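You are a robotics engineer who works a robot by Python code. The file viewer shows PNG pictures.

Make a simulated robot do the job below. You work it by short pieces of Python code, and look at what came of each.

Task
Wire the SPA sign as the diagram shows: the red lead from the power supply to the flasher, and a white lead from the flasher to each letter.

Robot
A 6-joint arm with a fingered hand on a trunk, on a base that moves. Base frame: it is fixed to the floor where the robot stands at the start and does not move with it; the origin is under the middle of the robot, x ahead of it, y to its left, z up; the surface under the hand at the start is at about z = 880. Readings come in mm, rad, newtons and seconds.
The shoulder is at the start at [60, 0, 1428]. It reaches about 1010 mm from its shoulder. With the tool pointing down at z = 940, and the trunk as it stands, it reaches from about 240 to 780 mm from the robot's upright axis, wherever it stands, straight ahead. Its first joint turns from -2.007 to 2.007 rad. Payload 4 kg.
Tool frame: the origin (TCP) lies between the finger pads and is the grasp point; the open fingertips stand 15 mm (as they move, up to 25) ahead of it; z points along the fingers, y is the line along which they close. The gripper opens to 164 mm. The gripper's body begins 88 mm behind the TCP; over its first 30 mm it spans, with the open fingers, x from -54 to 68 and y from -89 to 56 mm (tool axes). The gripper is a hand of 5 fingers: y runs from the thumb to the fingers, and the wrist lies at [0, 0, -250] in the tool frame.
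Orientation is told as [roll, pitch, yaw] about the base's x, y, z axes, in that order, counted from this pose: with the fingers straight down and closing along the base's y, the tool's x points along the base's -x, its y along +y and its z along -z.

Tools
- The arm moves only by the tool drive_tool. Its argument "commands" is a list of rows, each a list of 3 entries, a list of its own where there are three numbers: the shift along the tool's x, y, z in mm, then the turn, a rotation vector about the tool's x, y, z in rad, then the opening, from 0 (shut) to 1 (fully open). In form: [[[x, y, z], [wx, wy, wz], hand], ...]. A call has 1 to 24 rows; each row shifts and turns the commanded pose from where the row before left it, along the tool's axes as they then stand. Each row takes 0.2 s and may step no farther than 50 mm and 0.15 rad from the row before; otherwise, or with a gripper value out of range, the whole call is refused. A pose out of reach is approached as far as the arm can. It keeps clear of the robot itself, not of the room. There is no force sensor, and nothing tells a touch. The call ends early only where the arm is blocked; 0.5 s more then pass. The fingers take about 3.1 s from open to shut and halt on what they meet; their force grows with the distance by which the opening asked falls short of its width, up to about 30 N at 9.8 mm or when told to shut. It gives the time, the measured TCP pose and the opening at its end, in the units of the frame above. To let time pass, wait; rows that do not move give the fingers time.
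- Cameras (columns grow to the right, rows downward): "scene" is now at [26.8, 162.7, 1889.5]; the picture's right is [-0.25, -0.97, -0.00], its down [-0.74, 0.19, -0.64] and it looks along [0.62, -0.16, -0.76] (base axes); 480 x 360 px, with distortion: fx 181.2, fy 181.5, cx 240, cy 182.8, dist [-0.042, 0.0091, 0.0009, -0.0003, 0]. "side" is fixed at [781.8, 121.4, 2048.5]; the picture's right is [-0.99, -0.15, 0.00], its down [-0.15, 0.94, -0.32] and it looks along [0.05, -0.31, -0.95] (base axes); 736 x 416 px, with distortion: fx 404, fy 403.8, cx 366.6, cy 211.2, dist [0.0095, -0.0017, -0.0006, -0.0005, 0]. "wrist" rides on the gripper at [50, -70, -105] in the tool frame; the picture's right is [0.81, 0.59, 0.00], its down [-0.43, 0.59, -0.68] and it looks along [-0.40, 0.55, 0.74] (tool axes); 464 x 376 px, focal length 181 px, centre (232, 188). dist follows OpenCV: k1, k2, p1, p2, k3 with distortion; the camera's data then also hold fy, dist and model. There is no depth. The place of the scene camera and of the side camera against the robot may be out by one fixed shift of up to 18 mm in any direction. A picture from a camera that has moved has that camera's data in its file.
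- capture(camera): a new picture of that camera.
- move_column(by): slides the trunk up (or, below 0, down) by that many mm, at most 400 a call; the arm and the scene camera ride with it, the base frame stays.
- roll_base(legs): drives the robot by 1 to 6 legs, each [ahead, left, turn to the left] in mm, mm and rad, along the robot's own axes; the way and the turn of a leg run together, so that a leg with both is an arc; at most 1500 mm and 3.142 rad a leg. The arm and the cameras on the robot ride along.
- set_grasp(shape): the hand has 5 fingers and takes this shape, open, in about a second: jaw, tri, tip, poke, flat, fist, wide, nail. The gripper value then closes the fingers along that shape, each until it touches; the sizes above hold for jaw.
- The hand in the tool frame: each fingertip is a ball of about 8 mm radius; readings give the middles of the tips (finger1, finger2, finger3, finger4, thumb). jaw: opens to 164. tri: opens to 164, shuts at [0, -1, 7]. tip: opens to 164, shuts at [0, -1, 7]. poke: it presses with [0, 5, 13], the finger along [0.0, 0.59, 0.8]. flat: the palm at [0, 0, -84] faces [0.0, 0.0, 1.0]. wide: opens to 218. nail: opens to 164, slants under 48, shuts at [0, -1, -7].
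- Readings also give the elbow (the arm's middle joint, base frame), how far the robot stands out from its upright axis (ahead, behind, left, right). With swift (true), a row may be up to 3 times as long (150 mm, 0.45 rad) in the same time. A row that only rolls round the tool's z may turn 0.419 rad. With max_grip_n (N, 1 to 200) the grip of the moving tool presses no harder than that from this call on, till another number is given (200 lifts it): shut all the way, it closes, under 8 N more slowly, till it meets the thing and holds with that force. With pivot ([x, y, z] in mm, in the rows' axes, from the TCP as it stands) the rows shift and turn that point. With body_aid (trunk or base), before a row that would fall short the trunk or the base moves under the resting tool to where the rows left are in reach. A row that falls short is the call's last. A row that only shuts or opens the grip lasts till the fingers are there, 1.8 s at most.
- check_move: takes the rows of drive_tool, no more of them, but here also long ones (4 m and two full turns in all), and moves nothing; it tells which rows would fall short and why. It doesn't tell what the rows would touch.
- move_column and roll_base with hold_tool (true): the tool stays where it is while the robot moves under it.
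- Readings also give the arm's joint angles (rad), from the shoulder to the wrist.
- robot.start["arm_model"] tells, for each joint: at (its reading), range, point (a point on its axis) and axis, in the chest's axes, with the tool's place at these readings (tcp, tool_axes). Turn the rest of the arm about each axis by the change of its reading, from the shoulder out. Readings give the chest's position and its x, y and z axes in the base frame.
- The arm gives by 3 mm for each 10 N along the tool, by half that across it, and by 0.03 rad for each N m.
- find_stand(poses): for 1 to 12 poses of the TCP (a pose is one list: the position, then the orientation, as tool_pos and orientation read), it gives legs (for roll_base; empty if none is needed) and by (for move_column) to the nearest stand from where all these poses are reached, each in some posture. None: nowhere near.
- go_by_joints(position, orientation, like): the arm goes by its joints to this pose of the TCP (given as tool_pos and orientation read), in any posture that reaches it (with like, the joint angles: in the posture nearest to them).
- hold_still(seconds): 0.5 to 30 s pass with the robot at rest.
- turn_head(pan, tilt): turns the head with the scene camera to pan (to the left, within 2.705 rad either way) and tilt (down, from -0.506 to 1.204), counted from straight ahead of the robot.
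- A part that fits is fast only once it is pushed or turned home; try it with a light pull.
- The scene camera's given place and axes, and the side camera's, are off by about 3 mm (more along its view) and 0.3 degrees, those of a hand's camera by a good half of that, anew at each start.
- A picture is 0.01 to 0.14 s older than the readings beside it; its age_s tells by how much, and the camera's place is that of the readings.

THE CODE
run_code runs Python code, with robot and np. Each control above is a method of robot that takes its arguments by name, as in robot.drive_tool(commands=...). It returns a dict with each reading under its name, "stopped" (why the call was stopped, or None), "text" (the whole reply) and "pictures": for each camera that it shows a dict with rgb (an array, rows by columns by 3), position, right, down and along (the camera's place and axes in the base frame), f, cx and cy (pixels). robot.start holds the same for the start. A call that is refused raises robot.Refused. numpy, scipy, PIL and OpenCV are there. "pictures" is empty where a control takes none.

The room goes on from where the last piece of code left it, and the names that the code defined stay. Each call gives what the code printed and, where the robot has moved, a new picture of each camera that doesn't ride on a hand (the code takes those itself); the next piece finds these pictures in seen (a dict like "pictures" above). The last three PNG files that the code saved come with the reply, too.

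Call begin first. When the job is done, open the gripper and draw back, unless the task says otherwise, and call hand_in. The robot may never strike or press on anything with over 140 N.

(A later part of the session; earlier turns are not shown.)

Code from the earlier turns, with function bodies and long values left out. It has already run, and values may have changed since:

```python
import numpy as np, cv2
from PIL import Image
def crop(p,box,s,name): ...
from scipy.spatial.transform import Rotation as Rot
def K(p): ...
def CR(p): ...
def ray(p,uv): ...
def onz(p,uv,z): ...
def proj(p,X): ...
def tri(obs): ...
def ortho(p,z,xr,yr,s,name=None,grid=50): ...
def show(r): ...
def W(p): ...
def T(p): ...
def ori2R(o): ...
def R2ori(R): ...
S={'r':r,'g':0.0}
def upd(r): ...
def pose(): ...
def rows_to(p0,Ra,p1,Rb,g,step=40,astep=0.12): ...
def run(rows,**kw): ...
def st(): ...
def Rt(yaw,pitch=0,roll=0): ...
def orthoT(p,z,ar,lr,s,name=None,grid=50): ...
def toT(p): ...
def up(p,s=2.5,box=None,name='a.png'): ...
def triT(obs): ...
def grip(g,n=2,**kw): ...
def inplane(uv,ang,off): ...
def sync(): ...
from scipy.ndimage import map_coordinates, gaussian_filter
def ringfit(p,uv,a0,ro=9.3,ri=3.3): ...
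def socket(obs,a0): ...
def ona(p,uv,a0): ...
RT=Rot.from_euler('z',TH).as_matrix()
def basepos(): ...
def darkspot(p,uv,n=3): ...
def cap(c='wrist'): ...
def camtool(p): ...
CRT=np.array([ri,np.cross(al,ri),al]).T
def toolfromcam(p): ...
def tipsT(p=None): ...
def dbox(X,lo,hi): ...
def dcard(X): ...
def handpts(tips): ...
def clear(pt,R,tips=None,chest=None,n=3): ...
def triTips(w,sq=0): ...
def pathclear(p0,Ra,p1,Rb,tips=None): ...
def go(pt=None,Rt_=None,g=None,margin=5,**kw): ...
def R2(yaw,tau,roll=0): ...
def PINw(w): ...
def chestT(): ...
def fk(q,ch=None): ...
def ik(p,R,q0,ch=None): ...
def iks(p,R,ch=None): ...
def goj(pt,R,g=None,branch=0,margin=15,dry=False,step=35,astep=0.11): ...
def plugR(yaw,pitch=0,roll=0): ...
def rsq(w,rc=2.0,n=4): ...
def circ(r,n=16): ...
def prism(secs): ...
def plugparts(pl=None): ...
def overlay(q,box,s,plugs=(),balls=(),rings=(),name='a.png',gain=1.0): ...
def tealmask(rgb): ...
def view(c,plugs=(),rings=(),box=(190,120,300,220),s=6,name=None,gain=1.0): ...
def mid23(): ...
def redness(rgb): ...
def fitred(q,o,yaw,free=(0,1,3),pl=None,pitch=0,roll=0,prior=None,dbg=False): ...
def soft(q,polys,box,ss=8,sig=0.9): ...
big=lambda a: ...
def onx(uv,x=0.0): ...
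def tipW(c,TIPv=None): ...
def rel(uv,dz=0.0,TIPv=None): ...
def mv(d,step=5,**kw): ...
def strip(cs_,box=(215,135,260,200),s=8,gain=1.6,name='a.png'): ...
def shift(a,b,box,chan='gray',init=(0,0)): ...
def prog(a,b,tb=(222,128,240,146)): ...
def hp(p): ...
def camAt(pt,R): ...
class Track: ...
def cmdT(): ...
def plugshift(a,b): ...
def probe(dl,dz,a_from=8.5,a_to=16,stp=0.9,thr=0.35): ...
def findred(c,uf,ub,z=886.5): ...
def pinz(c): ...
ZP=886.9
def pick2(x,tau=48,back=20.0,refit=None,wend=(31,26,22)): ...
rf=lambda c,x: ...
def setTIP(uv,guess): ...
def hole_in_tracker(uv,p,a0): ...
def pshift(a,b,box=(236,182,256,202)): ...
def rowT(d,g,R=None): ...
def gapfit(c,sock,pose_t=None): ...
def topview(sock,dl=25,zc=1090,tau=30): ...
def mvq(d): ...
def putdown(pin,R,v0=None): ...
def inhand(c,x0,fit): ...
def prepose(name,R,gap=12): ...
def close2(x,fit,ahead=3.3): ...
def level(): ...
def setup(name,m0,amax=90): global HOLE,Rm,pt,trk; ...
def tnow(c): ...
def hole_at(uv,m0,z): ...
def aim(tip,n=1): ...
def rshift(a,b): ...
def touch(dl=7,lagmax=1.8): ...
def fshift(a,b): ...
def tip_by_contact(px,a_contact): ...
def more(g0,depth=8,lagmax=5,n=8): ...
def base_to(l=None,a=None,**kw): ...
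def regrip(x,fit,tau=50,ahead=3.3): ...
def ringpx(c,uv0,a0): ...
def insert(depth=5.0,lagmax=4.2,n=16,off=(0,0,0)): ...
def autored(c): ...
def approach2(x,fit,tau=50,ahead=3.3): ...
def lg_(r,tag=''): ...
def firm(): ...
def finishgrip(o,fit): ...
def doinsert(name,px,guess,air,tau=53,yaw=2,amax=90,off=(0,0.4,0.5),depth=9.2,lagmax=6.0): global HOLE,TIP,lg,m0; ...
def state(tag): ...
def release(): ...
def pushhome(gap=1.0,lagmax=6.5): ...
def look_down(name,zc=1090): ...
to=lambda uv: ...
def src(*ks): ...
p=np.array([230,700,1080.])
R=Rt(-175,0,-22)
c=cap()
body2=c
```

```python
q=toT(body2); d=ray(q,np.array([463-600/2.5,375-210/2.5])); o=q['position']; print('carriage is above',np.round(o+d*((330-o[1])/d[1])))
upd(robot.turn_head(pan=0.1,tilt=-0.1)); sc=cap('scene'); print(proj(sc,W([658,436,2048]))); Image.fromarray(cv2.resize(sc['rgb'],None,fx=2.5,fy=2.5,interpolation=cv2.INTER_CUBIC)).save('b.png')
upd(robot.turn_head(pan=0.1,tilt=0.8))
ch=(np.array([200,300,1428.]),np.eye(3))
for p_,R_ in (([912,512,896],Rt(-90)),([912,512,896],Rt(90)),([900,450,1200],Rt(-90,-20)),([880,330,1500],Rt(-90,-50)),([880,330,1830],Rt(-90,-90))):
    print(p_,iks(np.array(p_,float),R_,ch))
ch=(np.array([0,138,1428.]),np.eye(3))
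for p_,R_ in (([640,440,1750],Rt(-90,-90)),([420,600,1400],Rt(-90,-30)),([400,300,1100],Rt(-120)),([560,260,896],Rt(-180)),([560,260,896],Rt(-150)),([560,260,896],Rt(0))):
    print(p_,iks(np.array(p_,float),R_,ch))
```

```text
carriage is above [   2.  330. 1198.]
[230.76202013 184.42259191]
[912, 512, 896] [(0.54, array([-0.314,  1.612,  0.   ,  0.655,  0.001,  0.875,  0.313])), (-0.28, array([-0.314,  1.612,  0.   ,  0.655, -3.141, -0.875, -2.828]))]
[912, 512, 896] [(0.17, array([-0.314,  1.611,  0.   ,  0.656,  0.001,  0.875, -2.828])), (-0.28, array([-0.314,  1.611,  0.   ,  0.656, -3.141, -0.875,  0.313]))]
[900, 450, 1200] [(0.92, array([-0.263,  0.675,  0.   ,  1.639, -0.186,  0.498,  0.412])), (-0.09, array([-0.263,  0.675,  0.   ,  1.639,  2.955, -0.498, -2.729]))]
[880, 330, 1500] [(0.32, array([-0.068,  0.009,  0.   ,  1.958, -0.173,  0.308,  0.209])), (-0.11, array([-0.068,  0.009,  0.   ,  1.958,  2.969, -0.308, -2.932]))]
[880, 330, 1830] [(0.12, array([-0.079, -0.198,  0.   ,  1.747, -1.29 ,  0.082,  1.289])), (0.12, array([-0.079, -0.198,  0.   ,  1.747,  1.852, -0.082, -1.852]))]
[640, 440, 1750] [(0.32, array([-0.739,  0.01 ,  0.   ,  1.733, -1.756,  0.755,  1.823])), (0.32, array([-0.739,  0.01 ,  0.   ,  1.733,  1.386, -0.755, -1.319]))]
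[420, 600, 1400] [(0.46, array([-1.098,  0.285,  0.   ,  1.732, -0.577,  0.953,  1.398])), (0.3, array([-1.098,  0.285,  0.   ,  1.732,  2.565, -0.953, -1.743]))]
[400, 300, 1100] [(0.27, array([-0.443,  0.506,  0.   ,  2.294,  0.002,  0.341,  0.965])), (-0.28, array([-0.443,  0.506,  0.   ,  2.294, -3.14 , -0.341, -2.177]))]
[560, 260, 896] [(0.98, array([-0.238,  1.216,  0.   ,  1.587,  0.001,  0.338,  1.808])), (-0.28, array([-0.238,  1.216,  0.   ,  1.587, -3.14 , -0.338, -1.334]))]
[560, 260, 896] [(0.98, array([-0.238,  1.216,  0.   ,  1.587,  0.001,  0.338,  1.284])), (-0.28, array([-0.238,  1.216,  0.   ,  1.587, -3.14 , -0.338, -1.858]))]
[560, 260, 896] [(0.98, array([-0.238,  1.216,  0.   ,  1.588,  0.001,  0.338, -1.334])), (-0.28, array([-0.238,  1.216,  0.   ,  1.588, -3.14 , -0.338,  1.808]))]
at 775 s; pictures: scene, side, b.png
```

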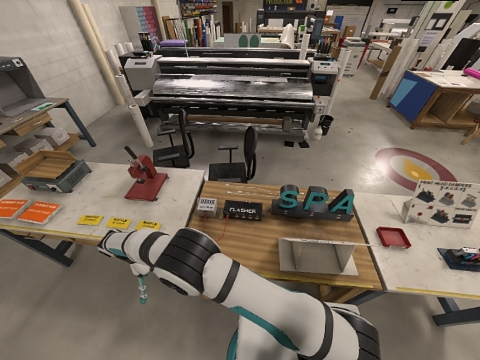

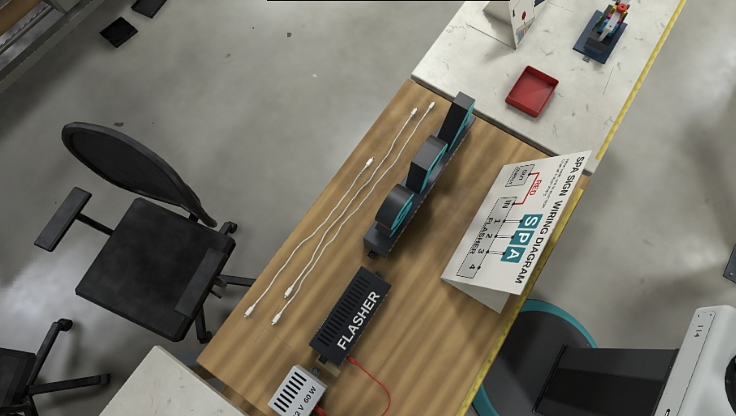

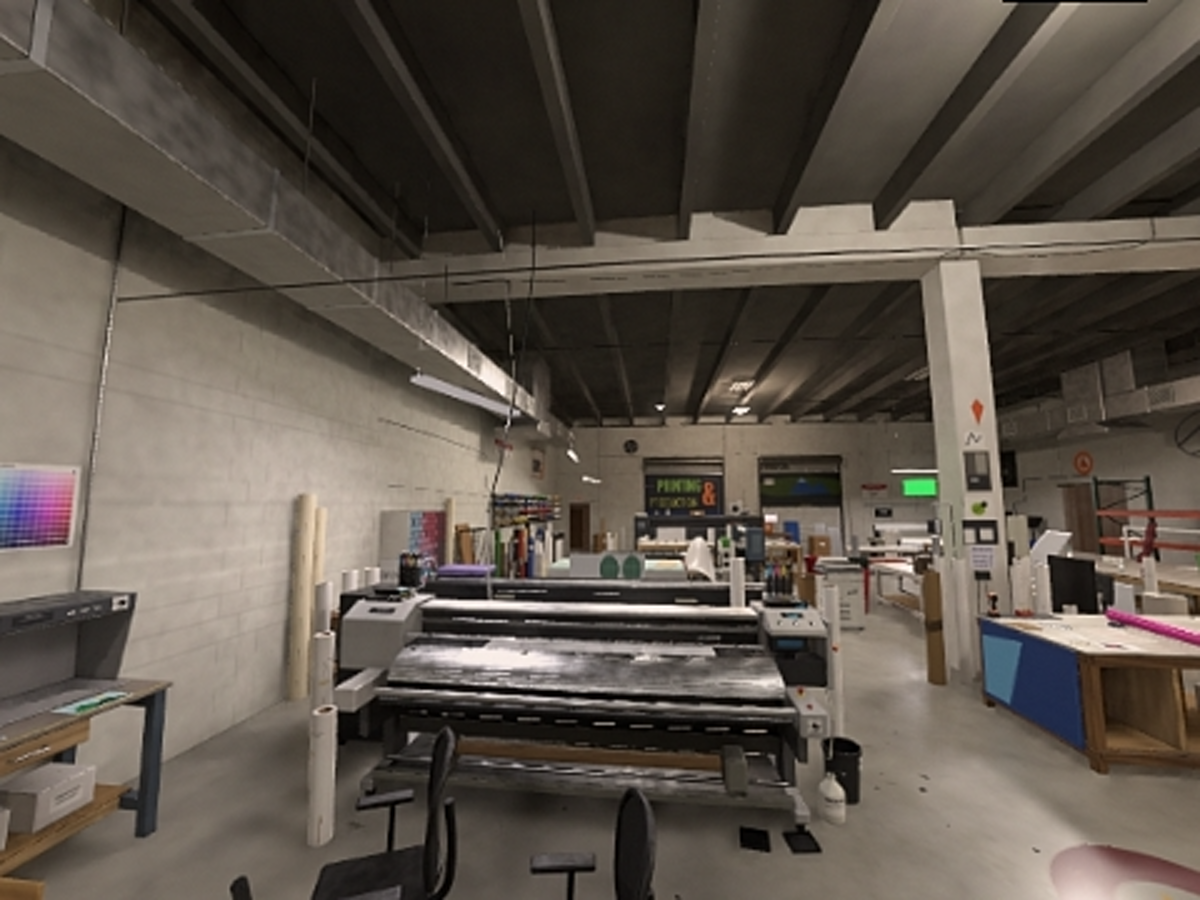

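```python
go([260,680,1250],Rt(-150),40/164)
go([560,380,1200],Rt(-90),40/164)
base_to(l=300); base_to(a=120); print(S['r']['stopped']); base_to(l=300,a=200); print(S['r']['text'])
```

```text
chest(table) [   0.   302.7 1427.6] heading 0.2
t 781.0 TCP(table) [ 560.3  546.5 1198.3] rpy(table,deg) [ -0.3  -0.1 -89.9] w 41.0 q [-0.445, 0.606, 0.0, 1.71, 0.003, 0.827, 0.445]
chest(table) [ 124.4  303.7 1427.3] heading 0.3
t 782.9 TCP(table) [ 683.   547.1 1199. ] rpy(table,deg) [ -0.3  -0.1 -89.9] w 41.0 q [-0.445, 0.607, 0.0, 1.709, 0.005, 0.827, 0.445]
None
chest(table) [ 201.1  300.2 1427.8] heading 0.3
t 784.7 TCP(table) [ 758.7  542.8 1199.2] rpy(table,deg) [ -0.3  -0.1 -89.9] w 41.0 q [-0.445, 0.606, 0.0, 1.71, 0.005, 0.826, 0.445]
clock: 784.7
tool_pos: [916.1, 176.1, 1199.2]
orientation: [-0.006, -0.001, -2.0]
gripper_width: 41.0
shape: tri
fingertips: [[113.2, -36.7, -11.4], [16.1, 23.3, 5.6], [-16.3, 23.1, 5.8], [-110.6, -35.9, -9.3], [0.5, -27.8, 5.9]]
joint angles: [-0.445, 0.606, 0.0, 1.71, 0.005, 0.826, 0.445]
elbow: [592.2, 167.1, 1697.4]
trunk travel left (down, up): [-957.0, 33.0]
robot x, y, heading: [301.3, 189.1, -0.426]
stands out: [626.0, 342.0, 369.0, 308.0]
chest position: [308.1, 188.7, 1427.8]
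chest axes: [[0.9107, -0.4131, -0.0016], [0.4131, 0.9107, -0.0017], [0.0022, 0.0009, 1.0]]
head pan, tilt: [0.101, 0.799]
at 785 s; pictures: scene, side
```

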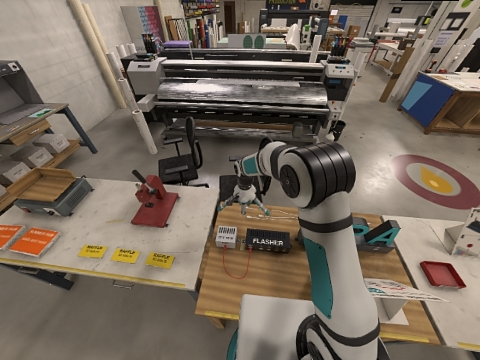

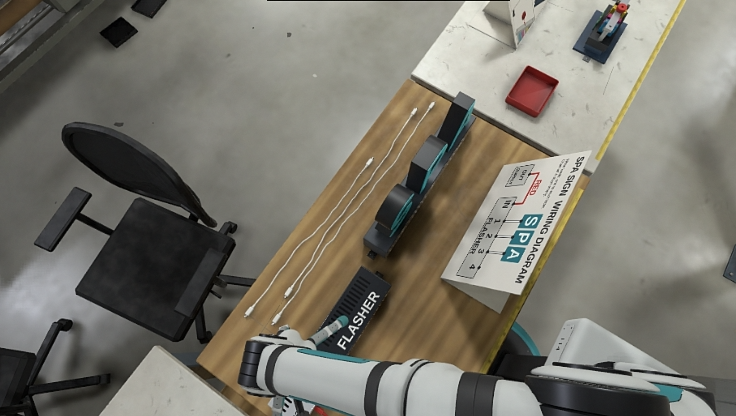

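```python
go([912,512,1050],Rt(-90),36/164); go([912,512,925],Rt(-90),36/164,step=25); grip(36/164,2); c=cap(); st()
up(c,3,(120,60,400,300),'a.png'); orthoT(c,ZP,(860,1000),(400,600),5,'b.png',10)
```

```text
t 789.5 TCP(table) [911.1 511.5 925.6] rpy(table,deg) [  0.2   0.1 -89.9] w 35.5 q [-0.309, 1.492, 0.0, 0.803, 0.0, 0.838, 0.312]
at 790 s; pictures: scene, side, a.png, b.png
```

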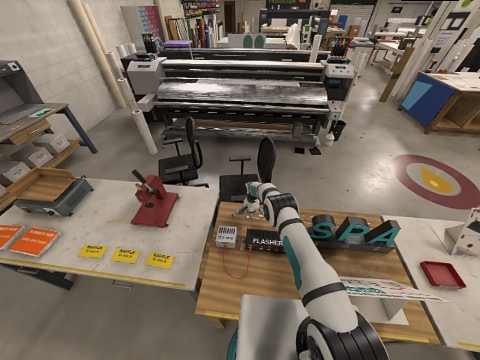

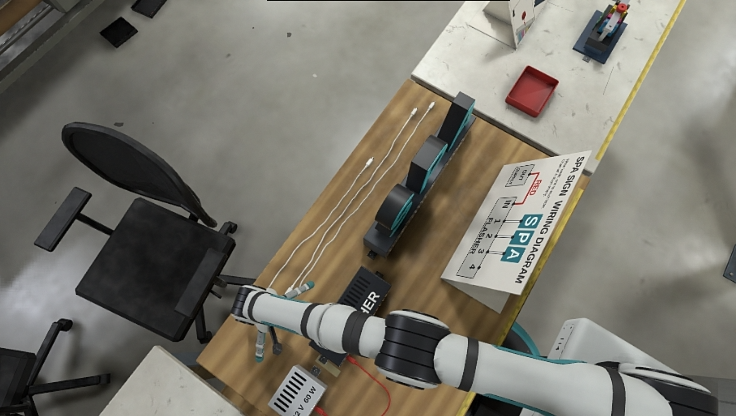

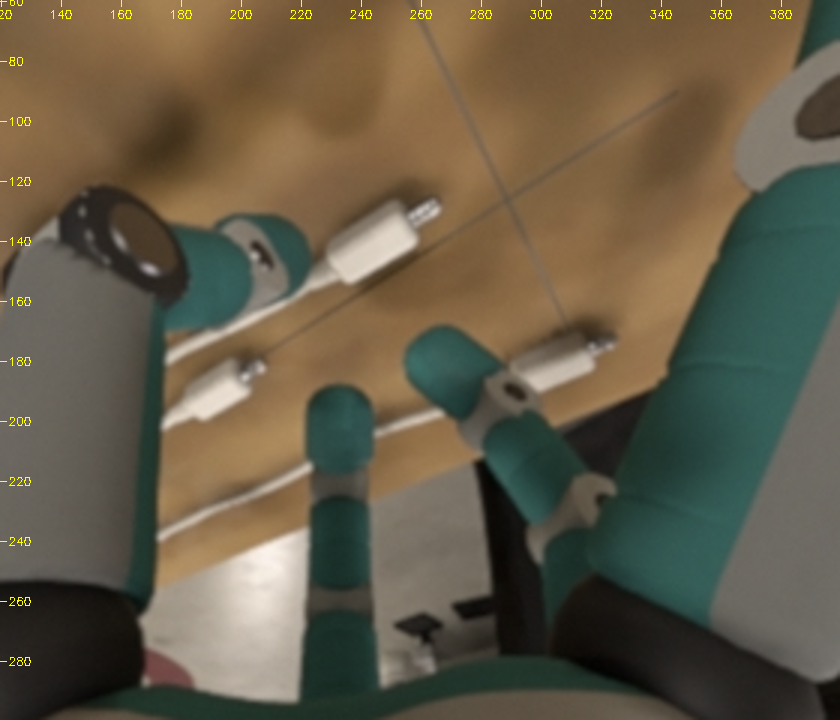

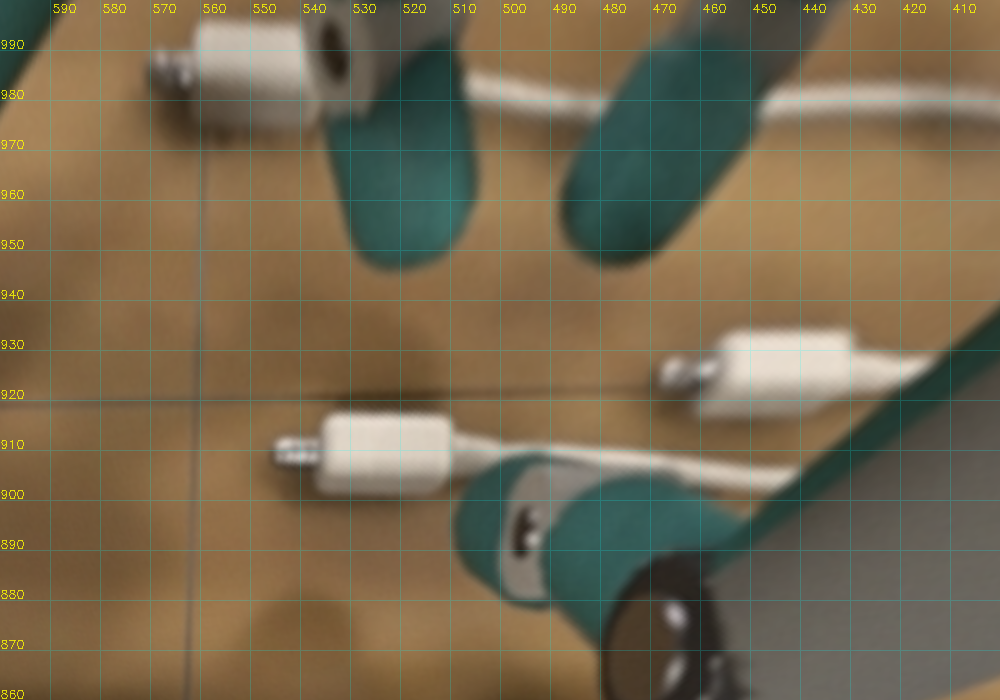

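```python
for uv in ((243,138),(248,146),(270,150),(250,110),(255,160),(262,129),(232,205),(205,140),(165,200)):
    print(uv,c['rgb'][uv[1],uv[0]])
def whiteness(rgb):
    a=rgb.astype(float); teal=tealmask(rgb); rat=a[...,2]/(a[...,0]+1)
    w=(~teal)&(rat<0.62); k=np.median(rat[w]) if w.sum()>20 else 0.47
    m=a[...,2]-k*a[...,0]
    core=cv2.erode(((m>0.45*np.percentile(m[~teal],93))&~teal).astype('u1'),np.ones((3,3),'u1')).astype(float)
    loc=gaussian_filter(m*core,1.5)/(gaussian_filter(core,1.5)+1e-6); far=gaussian_filter(core,1.5)<0.003
    loc[far]=np.median(m[core>0]); return np.clip(m/loc,0,1.0)
def fitw(q,o,yaw,free=(0,1,3),pitch=0,roll=0,dbg=False):
    x0=np.array([*o,yaw,pitch,roll],float); free=list(free)
    uv=proj(q,x0[:3]+np.vstack(plugparts()[:2])@plugR(*x0[3:]).T); box=[int(uv[:,0].min()-6),int(uv[:,1].min()-6),int(uv[:,0].max()+7),int(uv[:,1].max()+7)]
    sub=q['rgb'][box[1]:box[3],box[0]:box[2]]; ob=whiteness(sub); wt0=~tealmask(sub)
    def polys(x):
        Rp=plugR(*x[3:]); return [x[:3]+p@Rp.T for p in plugparts()+[prism([(-34,circ(2)),(-42,circ(2))])]]
    y=np.zeros(len(free)); h=np.array([.4,.4,.6,1.2,2,3])[free]
    for it in range(14):
        x=x0.copy(); x[free]+=y; P=polys(x); near=soft(q,P,box,sig=2.5)>0.01 if it>3 else True
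        wt=wt0*near*(1-0.8*np.clip(2*soft(q,[P[2]],box,sig=1.2),0,1))
        def f(y):
            x=x0.copy(); x[free]+=y; return ((soft(q,polys(x),box)-ob)*wt).ravel()
        r0=f(y); J=np.array([(f(y+h*e)-f(y-h*e))/(2*h@e) for e in np.eye(len(y))]).T
        y=y-np.linalg.solve(J.T@J+1e-4*np.eye(len(y)),J.T@r0)*(0.8 if it<10 else 0.4)
    x=x0.copy(); x[free]+=y
    if dbg: return x,ob,f(y).reshape(ob.shape)
    return x,float((f(y)**2).sum())
wf=lambda c,x: fitw(toT(c),[x[0],x[1],ZP],x[3])[0]
x,ob,rs=fitw(toT(c),[909.5,535,ZP],90,dbg=True); print(np.round(x,1),(rs**2).sum())
view(c,[(x[:3],plugR(*x[3:]))],box=(215,115,275,165),s=14,name='a.png')
Image.fromarray(cv2.resize(np.hstack([ob*255,rs*200+128]).clip(0,255).astype('u1'),None,fx=10,fy=10,interpolation=0)).save('b.png')
```

```text
(243, 138) [191 181 166]
(248, 146) [225 213 201]
(270, 150) [121  93  59]
(250, 110) [136 102  68]
(255, 160) [118  89  56]
(262, 129) [184 178 172]
(232, 205) [44 76 71]
(205, 140) [87 79 69]
(165, 200) [74 70 61]
[909.5 535.8 886.9  89.8   0.    0. ] 11.744746466575942
at 790 s; pictures: a.png, b.png
```

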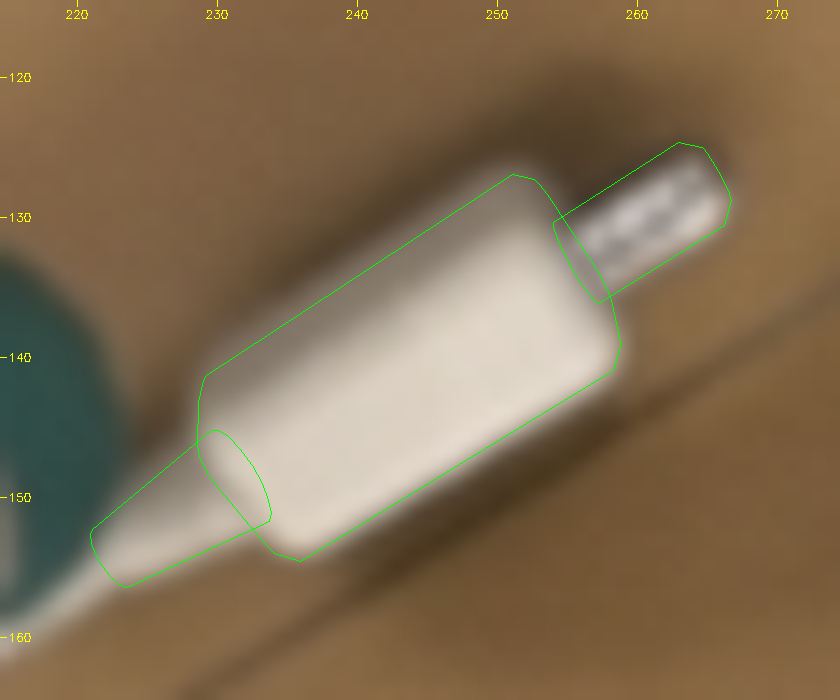

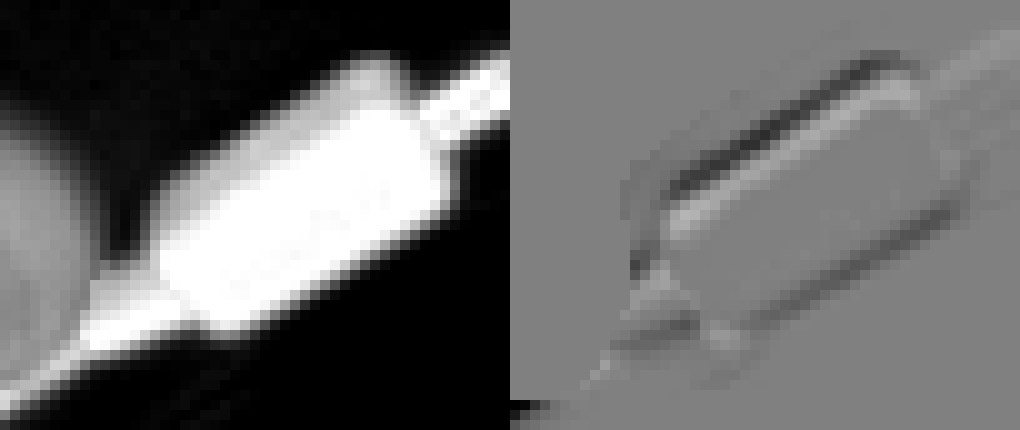

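```python
def stdpick(x,flip=False,z=896.2):
    ax=plugR(x[3])[:,0]; cen=x[:3]-12.5*ax; R=Rt(x[3]+(0 if flip else -180))
    go([cen[0],cen[1],908],R,32/164,margin=None,chk=False,step=10); grip(32/164,2); c=cap(); x=wf(c,x); ax=plugR(x[3])[:,0]; cen=x[:3]-12.5*ax
    tp=T(toolfromcam(c)[0]); e=cen-tp; print('fit',np.round(x,1),'corr',np.round(e,1)); p0=T(S['cp'])+e; p0[2]=z+(T(S['cp'])[2]-(tp[2]+T(c['tp'])[2])/2)*0.5
    go(p0,R,margin=None,chk=False,step=5); k0=cap(); st()
    r=grip(0,2,max_grip_n=10); k1=cap(); print(r['gripper_width'],r['fingertips'])
    mv([0,0,24],step=8); upd(robot.hold_still(seconds=1)); k2=cap(); print(S['r']['gripper_width'],S['r']['fingertips'])
    strip([k0,k1,k2],box=(190,130,290,230),s=4,gain=1.1); return k2
k=stdpick(x)
```

```text
fit [910.6 536.6 886.9  89.3   0.    0. ] corr [  0.5  -0.1 -21.3]
t 792.2 TCP(table) [910.9 523.4 894.8] rpy(table,deg) [  0.1  -0.1 -90.5] w 31.8 q [-0.326, 1.609, 0.0, 0.653, -0.002, 0.874, 0.34]
9.5 [[111.4, -36.3, -9.0], [9.0, 12.2, 7.2], [-7.9, 10.6, 8.3], [-113.2, -37.5, -10.4], [-0.1, -14.2, 7.0]]
7.7 [[98.6, -32.2, 1.0], [7.0, 9.9, 6.3], [-6.3, 10.0, 6.8], [-89.7, -29.5, 4.2], [0.2, -13.0, 7.0]]
at 795 s; pictures: scene, side, a.png
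```

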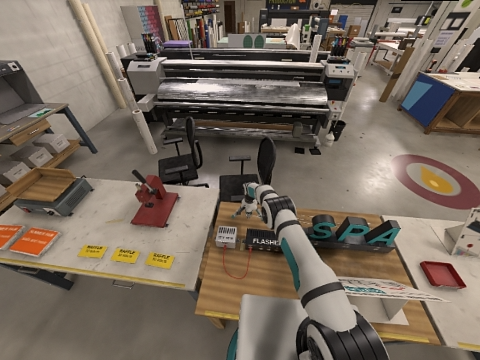

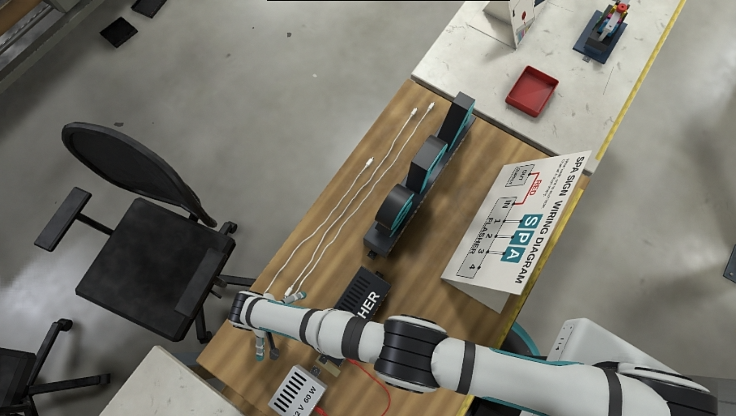

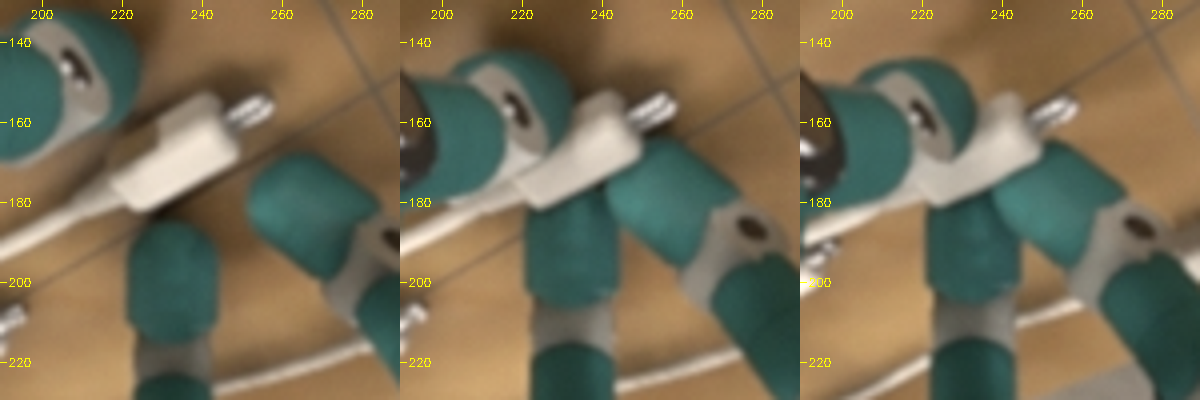

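```python
way=[([905,490,1050],Rt(-90,0)),([895,420,1250],Rt(-90,-10)),([885,340,1500],Rt(-90,-30)),([880,320,1700],Rt(-90,-45)),([880,320,1830],Rt(-90,-55))]
for p_,R_ in way: print(p_,iks(np.array(p_,float),R_)[0])
for p_,R_ in way[:3]: go(p_,R_,step=25)
st(); print(S['r']['fingertips']); k=cap(); strip([k],box=(150,100,330,260),s=4,gain=1.1)
```

```text
[905, 490, 1050] (0.55, array([-0.279,  1.16 ,  0.   ,  1.118,  0.002,  0.862,  0.283]))
[895, 420, 1250] (0.6, array([-0.192,  0.646,  0.   ,  1.507, -0.044,  0.816,  0.225]))
[885, 340, 1500] (0.48, array([-0.07 ,  0.169,  0.   ,  1.629, -0.049,  0.821,  0.1  ]))
[880, 320, 1700] (0.34, array([-0.034,  0.025,  0.   ,  1.401, -0.033,  0.929,  0.049]))
[880, 320, 1830] (0.37, array([-0.036,  0.053,  0.   ,  1.113, -0.038,  1.014,  0.046]))
t 802.6 TCP(table) [ 881.6  341.6 1499.9] rpy(table,deg) [ 30.3   0.2 -89.9] w 7.9 q [-0.075, 0.164, 0.0, 1.634, -0.049, 0.815, 0.103]
[[98.6, -32.2, 1.0], [6.8, 10.1, 7.2], [-6.8, 9.1, 7.2], [-89.0, -28.6, 6.1], [0.2, -13.0, 7.0]]
at 803 s; pictures: scene, side, a.png
```

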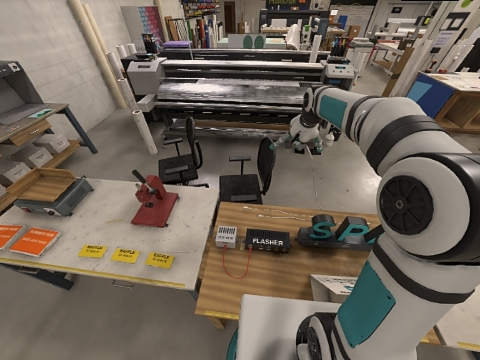

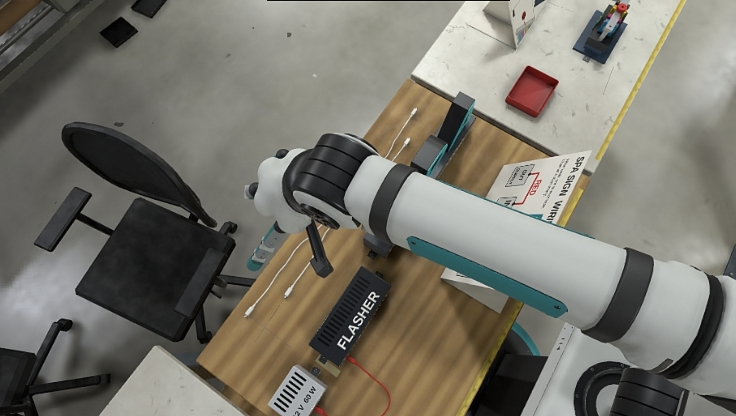

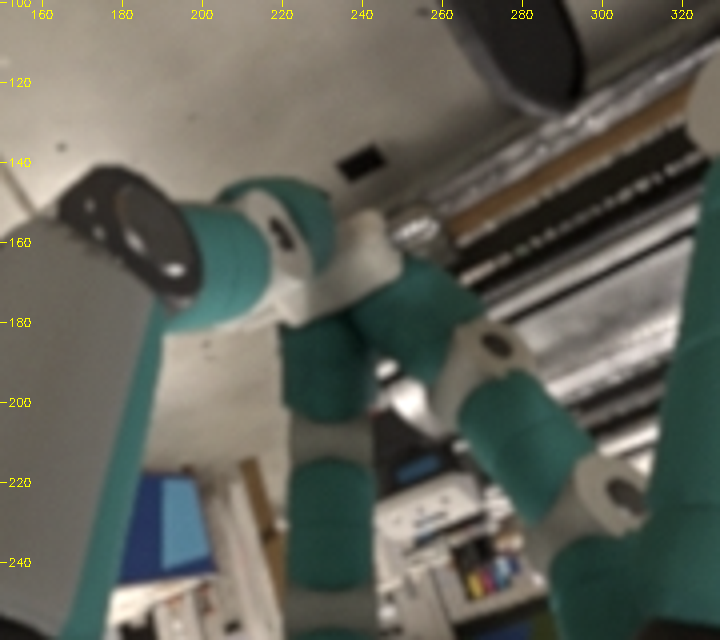

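```python
go(*way[3],step=15); go(*way[4],step=12); upd(robot.hold_still(seconds=3)); st(); sc=cap('scene'); up(sc,5,(220,60,400,270),'a.png')
```

```text
t 813.0 TCP(table) [ 880.   321.2 1831.9] rpy(table,deg) [ 55.    0.3 -90.1] w 8.6 q [-0.042, 0.059, 0.0, 1.101, -0.044, 1.021, 0.056]
at 813 s; pictures: scene, side, a.png
```

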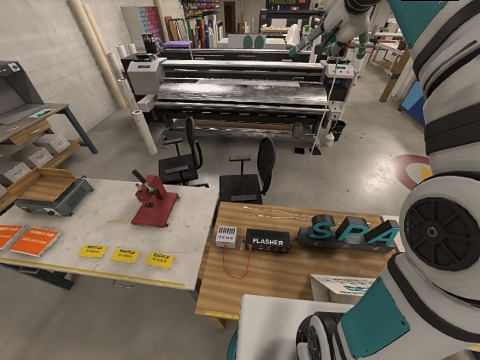

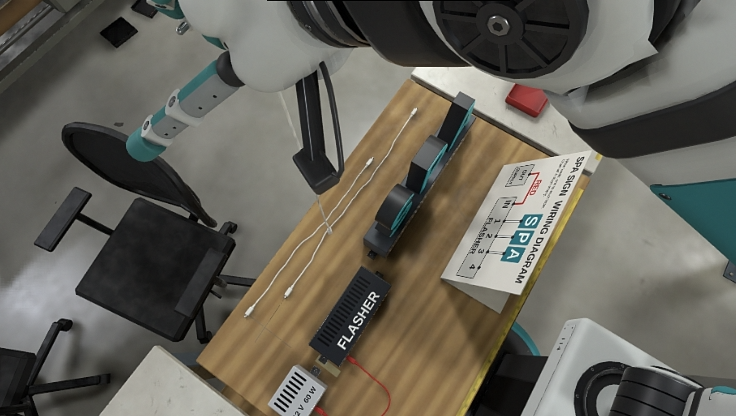

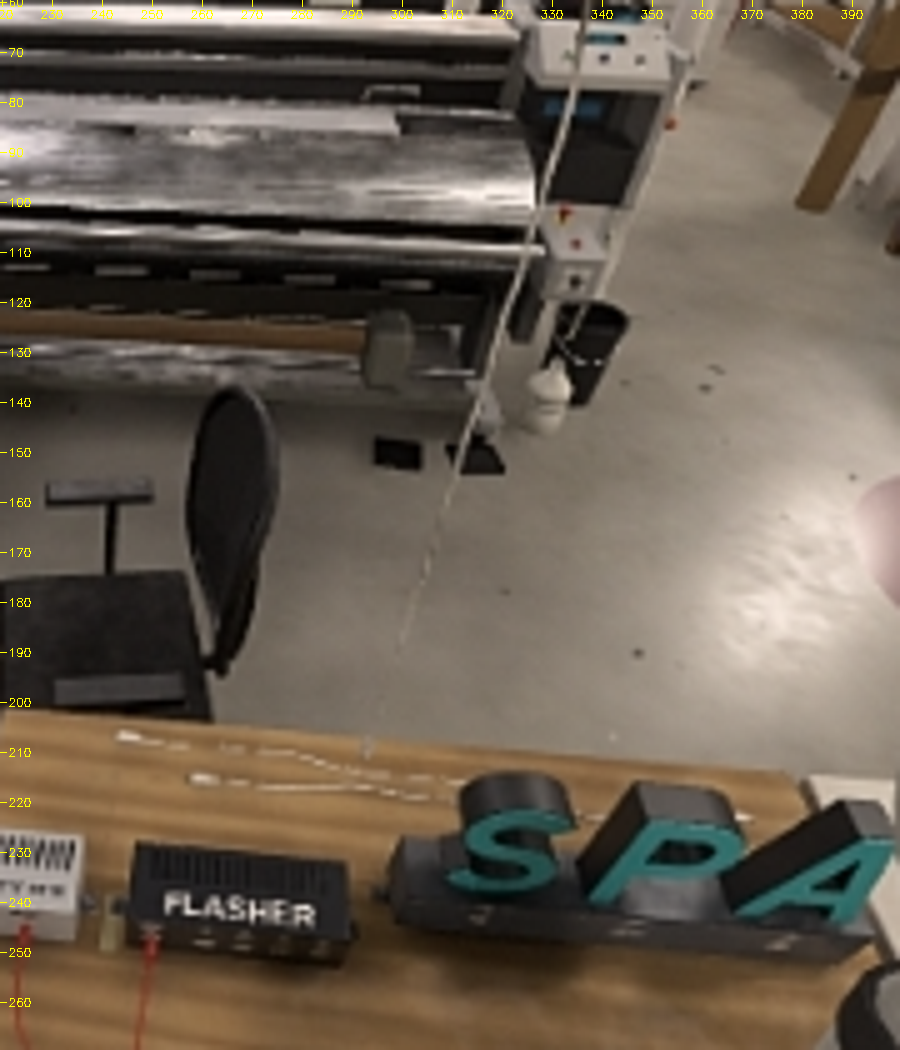

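```python
sd=seen['side']; up(sd,10,(300,200,360,260),'a.png'); up(seen['scene'],14,(275,190,315,225),'b.png')
```

```text
at 813 s; pictures: a.png, b.png
```

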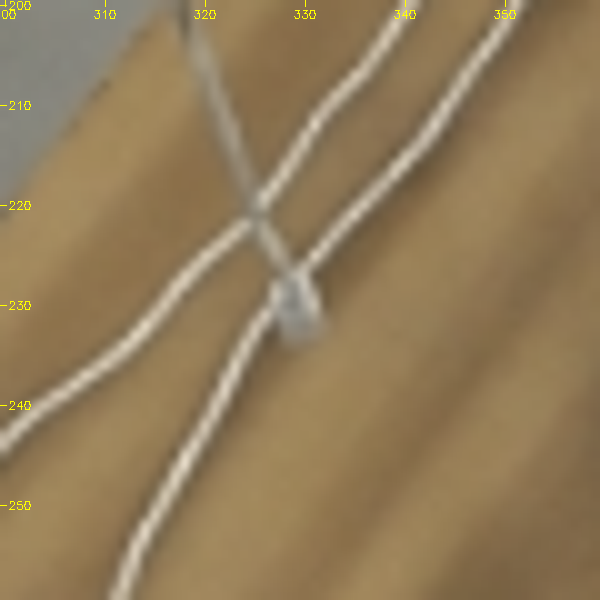

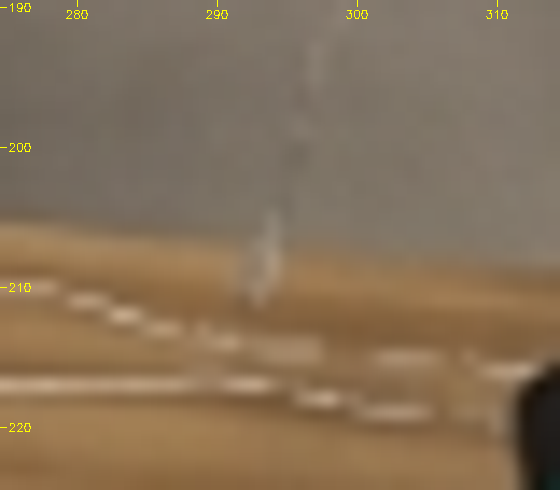

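```python
X,res=triT([(seen['side'],(329.2,230.5)),(seen['scene'],(293,208.8))]); print(X,res)
assert X[2]>990
go([860,420,1830],Rt(-90,-55),step=12); base_to(a=0); upd(robot.hold_still(seconds=2))
for p_,R_ in (([640,470,1760],Rt(-90,-50)),([640,470,1690],Rt(-90,-50)),([480,490,1540],Rt(-90,-35)),([420,620,1380],Rt(-100,-20)),([400,330,1080],Rt(-140)),([560,260,896],Rt(-180))):
    print(p_,iks(np.array(p_,float),R_,(np.array([0,138,1428.]),np.eye(3)))[0],iks(np.array(p_,float),R_)[0])
```

```text
[ 902.6  248.1 1011.6] [[0.5, -0.5], [-0.4, -0.0]]
chest(table) [  -4.6  299.3 1429.2] heading 0.5
t 820.4 TCP(table) [ 654.2  421.4 1830.8] rpy(table,deg) [ 55.1   0.3 -90. ] w 8.2 q [-0.288, 0.049, 0.0, 1.117, -0.274, 1.052, 0.314]
[640, 470, 1760] (0.2, array([-0.705,  0.298,  0.   ,  0.946, -0.557,  1.217,  0.713])) (0.34, array([-0.398,  0.022,  0.   ,  1.294, -0.361,  1.025,  0.464]))
[640, 470, 1690] (0.37, array([-0.705,  0.218,  0.   ,  1.234, -0.612,  1.043,  0.84 ])) (0.28, array([-0.398, -0.032,  0.   ,  1.531, -0.412,  0.855,  0.55 ]))
[480, 490, 1540] (0.33, array([-0.902,  0.012,  0.   ,  1.743, -0.546,  1.048,  1.099])) (0.02, array([-0.584, -0.296,  0.   ,  2.045, -0.416,  0.909,  0.769]))
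[420, 620, 1380] (0.4, array([-1.051,  0.384,  0.   ,  1.597, -0.357,  1.011,  1.395])) (0.35, array([-0.844,  0.04 ,  0.   ,  2.045, -0.348,  0.851,  1.231]))
[400, 330, 1080] (0.33, array([-0.512,  0.583,  0.   ,  2.239,  0.002,  0.32 ,  1.383])) (0.2, array([-0.078,  0.532,  0.   ,  2.37 ,  0.006,  0.239,  0.953]))
[560, 260, 896] (0.98, array([-0.238,  1.216,  0.   ,  1.587,  0.001,  0.338,  1.808])) (0.95, array([0.087, 1.208, 0.   , 1.616, 0.005, 0.317, 1.487]))
at 822 s; pictures: scene, side
```

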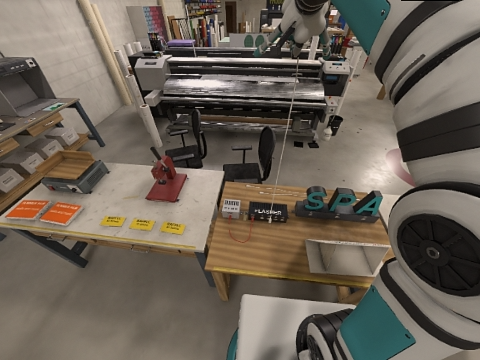

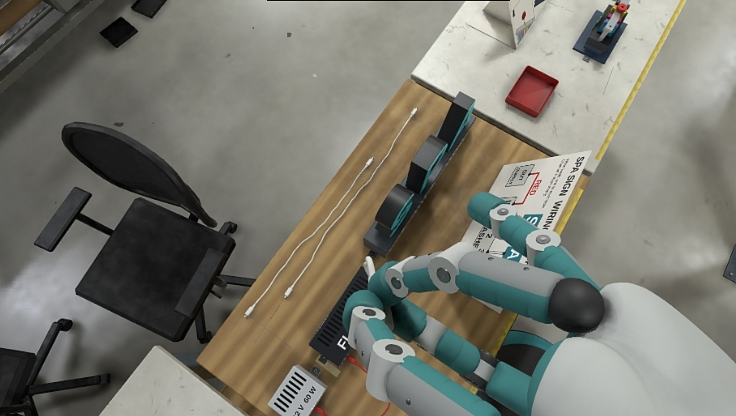

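```python
go([625,450,1780],Rt(-90,-55),step=10); base_to(l=150,a=0,hold_tool=True); upd(robot.turn_head(pan=0.2,tilt=0.9))
go([625,475,1745],Rt(-90,-52),step=10)
cs=[]
for i in range(4):
    upd(robot.hold_still(seconds=0.5 if i else 3)); cs.append(cap('scene'))
uv=proj(cs[0],W([625,435,920])); b=(int(uv[0])-35,int(uv[1])-45,int(uv[0])+35,int(uv[1])+35); print(uv)
Image.fromarray(np.hstack([up(c_,5,b,None) for c_ in cs])).save('a.png'); st()
```

```text
chest(table) [   0.9  149.1 1428.1] heading 0.4
t 831.7 TCP(table) [ 626.4  446.9 1779.3] rpy(table,deg) [ 54.9   0.  -90.1] w 8.1 q [-0.682, 0.147, 0.0, 1.138, -0.62, 1.11, 0.75]
[246.4484114  202.99421543]
t 839.1 TCP(table) [ 625.4  474.  1743. ] rpy(table,deg) [ 52.    0.3 -90.1] w 8.4 q [-0.719, 0.19, 0.0, 1.15, -0.618, 1.121, 0.805]
at 839 s; pictures: scene, side, a.png
```

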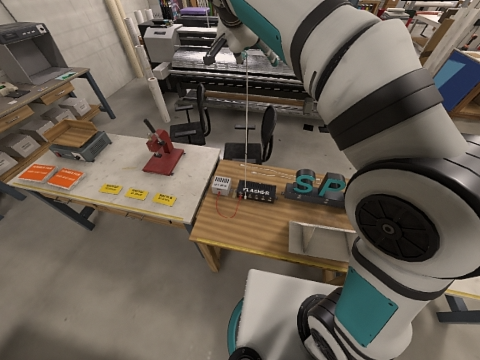

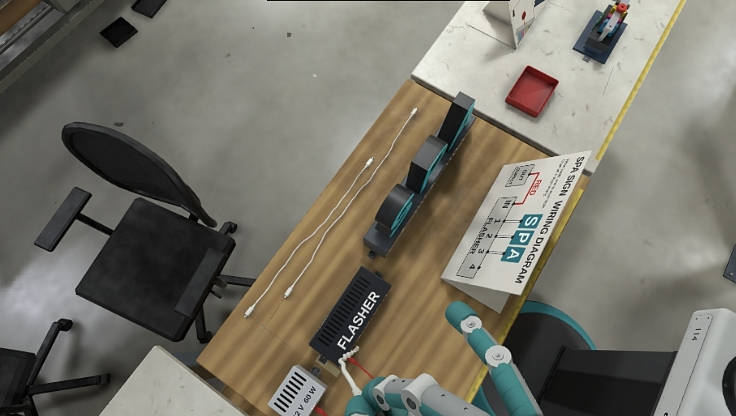

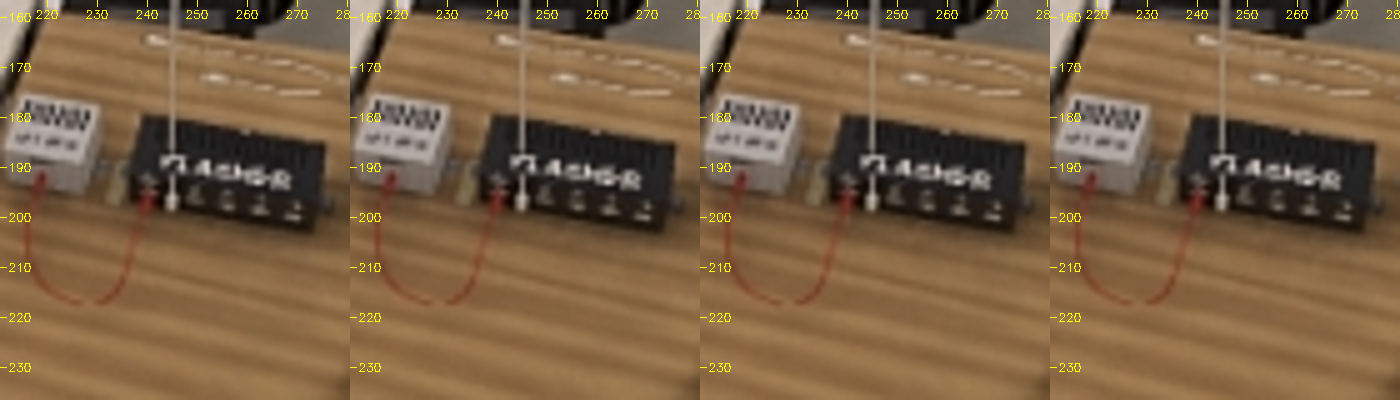

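```python
up(seen['side'],10,(325,325,385,395),'a.png')
q=toT(cs[-1]); d=ray(q,np.array([245,197.])); o=q['position']
for z in (900,923,950): print(np.round(o+d*((z-o[2])/d[2])), np.round(proj(toT(seen['side']),o+d*((z-o[2])/d[2])),1))
```

```text
[681. 454. 900.] [356.5 346.5]
[665. 452. 923.] [361.6 349.1]
[647. 449. 950.] [367.9 352.3]
at 839 s; pictures: a.png
```

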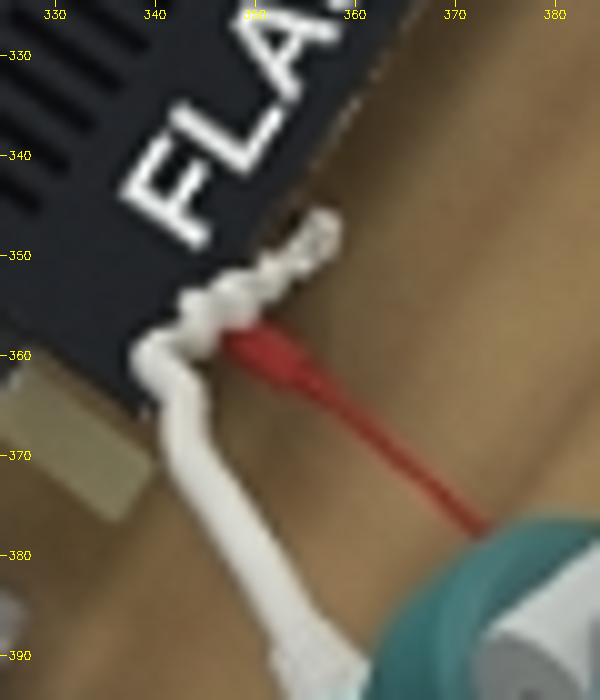

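```python
def layplan(path,L,z0=896.5,off0=(50,-22),yaw1=-180,pitch0=-45,n=None):
    P=np.array(path,float); s=np.r_[0,np.cumsum(np.linalg.norm(np.diff(P,axis=0),axis=1))]; print('path length',s[-1].round())
    out=[]
    for t in np.linspace(0,1,n or int(s[-1]/22)):
        u=t*s[-1]; xy=np.array([np.interp(u,s,P[:,0]),np.interp(u,s,P[:,1])]); z=z0+L*(1-t)
        k=np.interp(t,[0,.35,.85,1],[1,.8,0,0]); xy=xy-np.array(off0)*k
        out.append((np.r_[xy,z],Rt(np.interp(t,[0,.45,.9,1],[-90,-90,yaw1,yaw1]),np.interp(t,[0,.3,.65,1],[pitch0,-22,0,0]))))
    return out
plan=layplan([(625,440),(505,450),(475,580),(435,612),(405,575),(400,320),(435,268),(575,262)],845)
for p_,R_ in plan[::3]+[plan[-1]]: print(np.round(p_),iks(p_,R_)[0],clear(p_,R_,n=1))
```

```text
path length 811.0
[ 575.  462. 1742.] (0.16, array([-0.737,  0.116,  0.   ,  1.186, -0.528,  1.25 ,  0.759])) [(603.1, 'card', 'f4tip')]
[ 508.  467. 1669.] (0.18, array([-0.817, -0.017,  0.   ,  1.476, -0.504,  1.231,  0.884])) [(530.2, 'card', 'f4tip')]
[ 456.  488. 1597.] (0.2, array([-0.901, -0.047,  0.   ,  1.646, -0.459,  1.212,  0.999])) [(474.3, 'card', 'f4tip')]
[ 443.  555. 1524.] (0.23, array([-0.965,  0.126,  0.   ,  1.595, -0.39 ,  1.186,  1.078])) [(454.2, 'card', 'f4tip')]
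[ 416.  613. 1452.] (0.26, array([-1.03 ,  0.284,  0.   ,  1.55 , -0.316,  1.149,  1.145])) [(449.2, 'card', 'f4tip')]
[ 375.  594. 1379.] (0.39, array([-1.044,  0.26 ,  0.   ,  1.748, -0.246,  1.022,  1.168])) [(401.4, 'card', 'f4tip')]
[ 377.  523. 1307.] (0.54, array([-0.92 ,  0.225,  0.   ,  1.98 , -0.157,  0.85 ,  1.25 ])) [(319.6, 'card', 'f4tip')]
[ 382.  450. 1234.] (0.42, array([-0.765,  0.265,  0.   ,  2.141, -0.058,  0.695,  1.339])) [(256.2, 'card', 'f4tip')]
[ 388.  378. 1162.] (0.31, array([-0.6  ,  0.368,  0.   ,  2.251,  0.003,  0.521,  1.427])) [(163.0, 'card', 'f3')]
[ 404.  308. 1090.] (0.28, array([-0.425,  0.537,  0.   ,  2.285,  0.006,  0.319,  1.548])) [(89.8, 'card', 'f3')]
[ 459.  267. 1017.] (0.46, array([-0.279,  0.788,  0.   ,  2.102,  0.008,  0.251,  1.699])) [(41.0, 'card', 'palm')]
[529. 264. 945.] (0.78, array([-0.233,  1.051,  0.   ,  1.79 ,  0.007,  0.3  ,  1.803])) [(41.9, 'card', 'palm')]
[575. 262. 896.] (1.02, array([-0.208,  1.228,  0.   ,  1.546,  0.006,  0.367,  1.78 ])) [(1.4, 'table', 'f4tip')]
at 839 s; pictures: none, as the robot has not moved
```

```python
def follow(pl):
    rows=[]; p0,Ra=S['cp'],S['cR']
    for p_,R_ in pl:
        rows+=rows_to(p0,Ra,W(p_),RT@R_,S['g'],18,0.1); p0,Ra=W(p_),RT@R_
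    r=run(rows); p,Rm_=pose(); e=np.linalg.norm(p-p0)
    S['cp']=p0+0.4*(p-p0); S['cR']=Ra@Rot.from_rotvec(0.4*Rot.from_matrix(Ra.T@Rm_).as_rotvec()).as_matrix()
    if e>8 or r.get('stopped'): sync(); print(r['text']); raise Exception('deviation')
def top(name='a.png',ar=(340,850),lr=(-330,720),s=1.3):
    sd=cap('side'); orthoT(sd,ZP,ar,lr,s,name); return sd
mv([0,0,20],step=10); go([575,462,1762],plan[0][1],step=8); upd(robot.hold_still(seconds=2)); follow(plan[:12]); st(); top();
```

```text
t 849.3 TCP(table) [ 433.5  598.  1475.5] rpy(table,deg) [ 21.1   0.1 -89.7] w 7.9 q [-1.0, 0.251, 0.0, 1.539, -0.333, 1.162, 1.107]
at 849 s; pictures: scene, side, a.png
```

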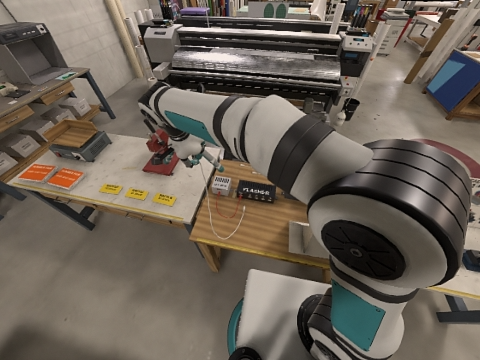

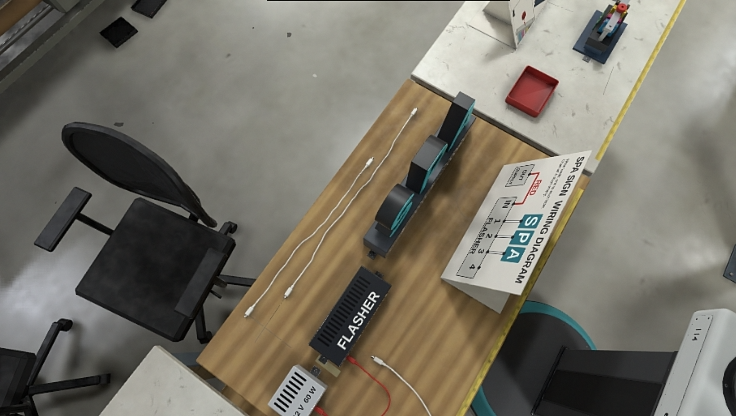

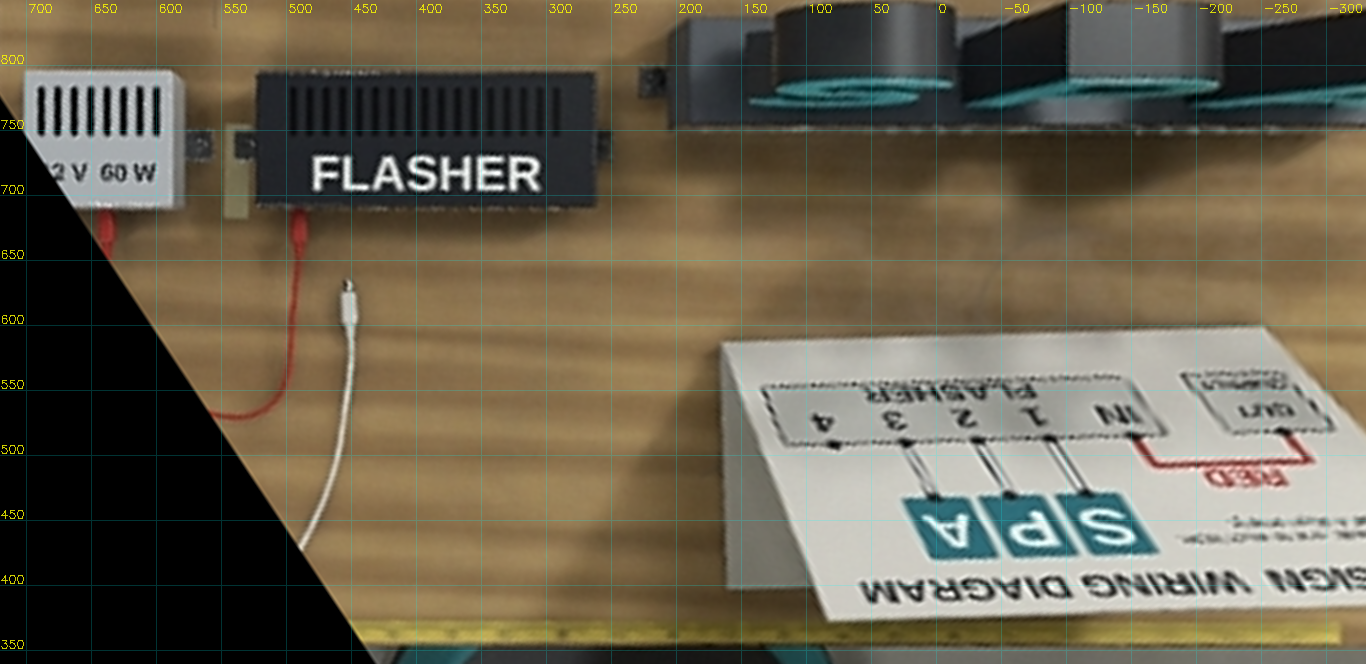

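```python
up(seen['scene'],8,(170,150,310,275),'a.png'); orthoT(seen['scene'],ZP,(300,750),(200,800),1.6,'b.png')
```

```text
at 849 s; pictures: a.png, b.png
```

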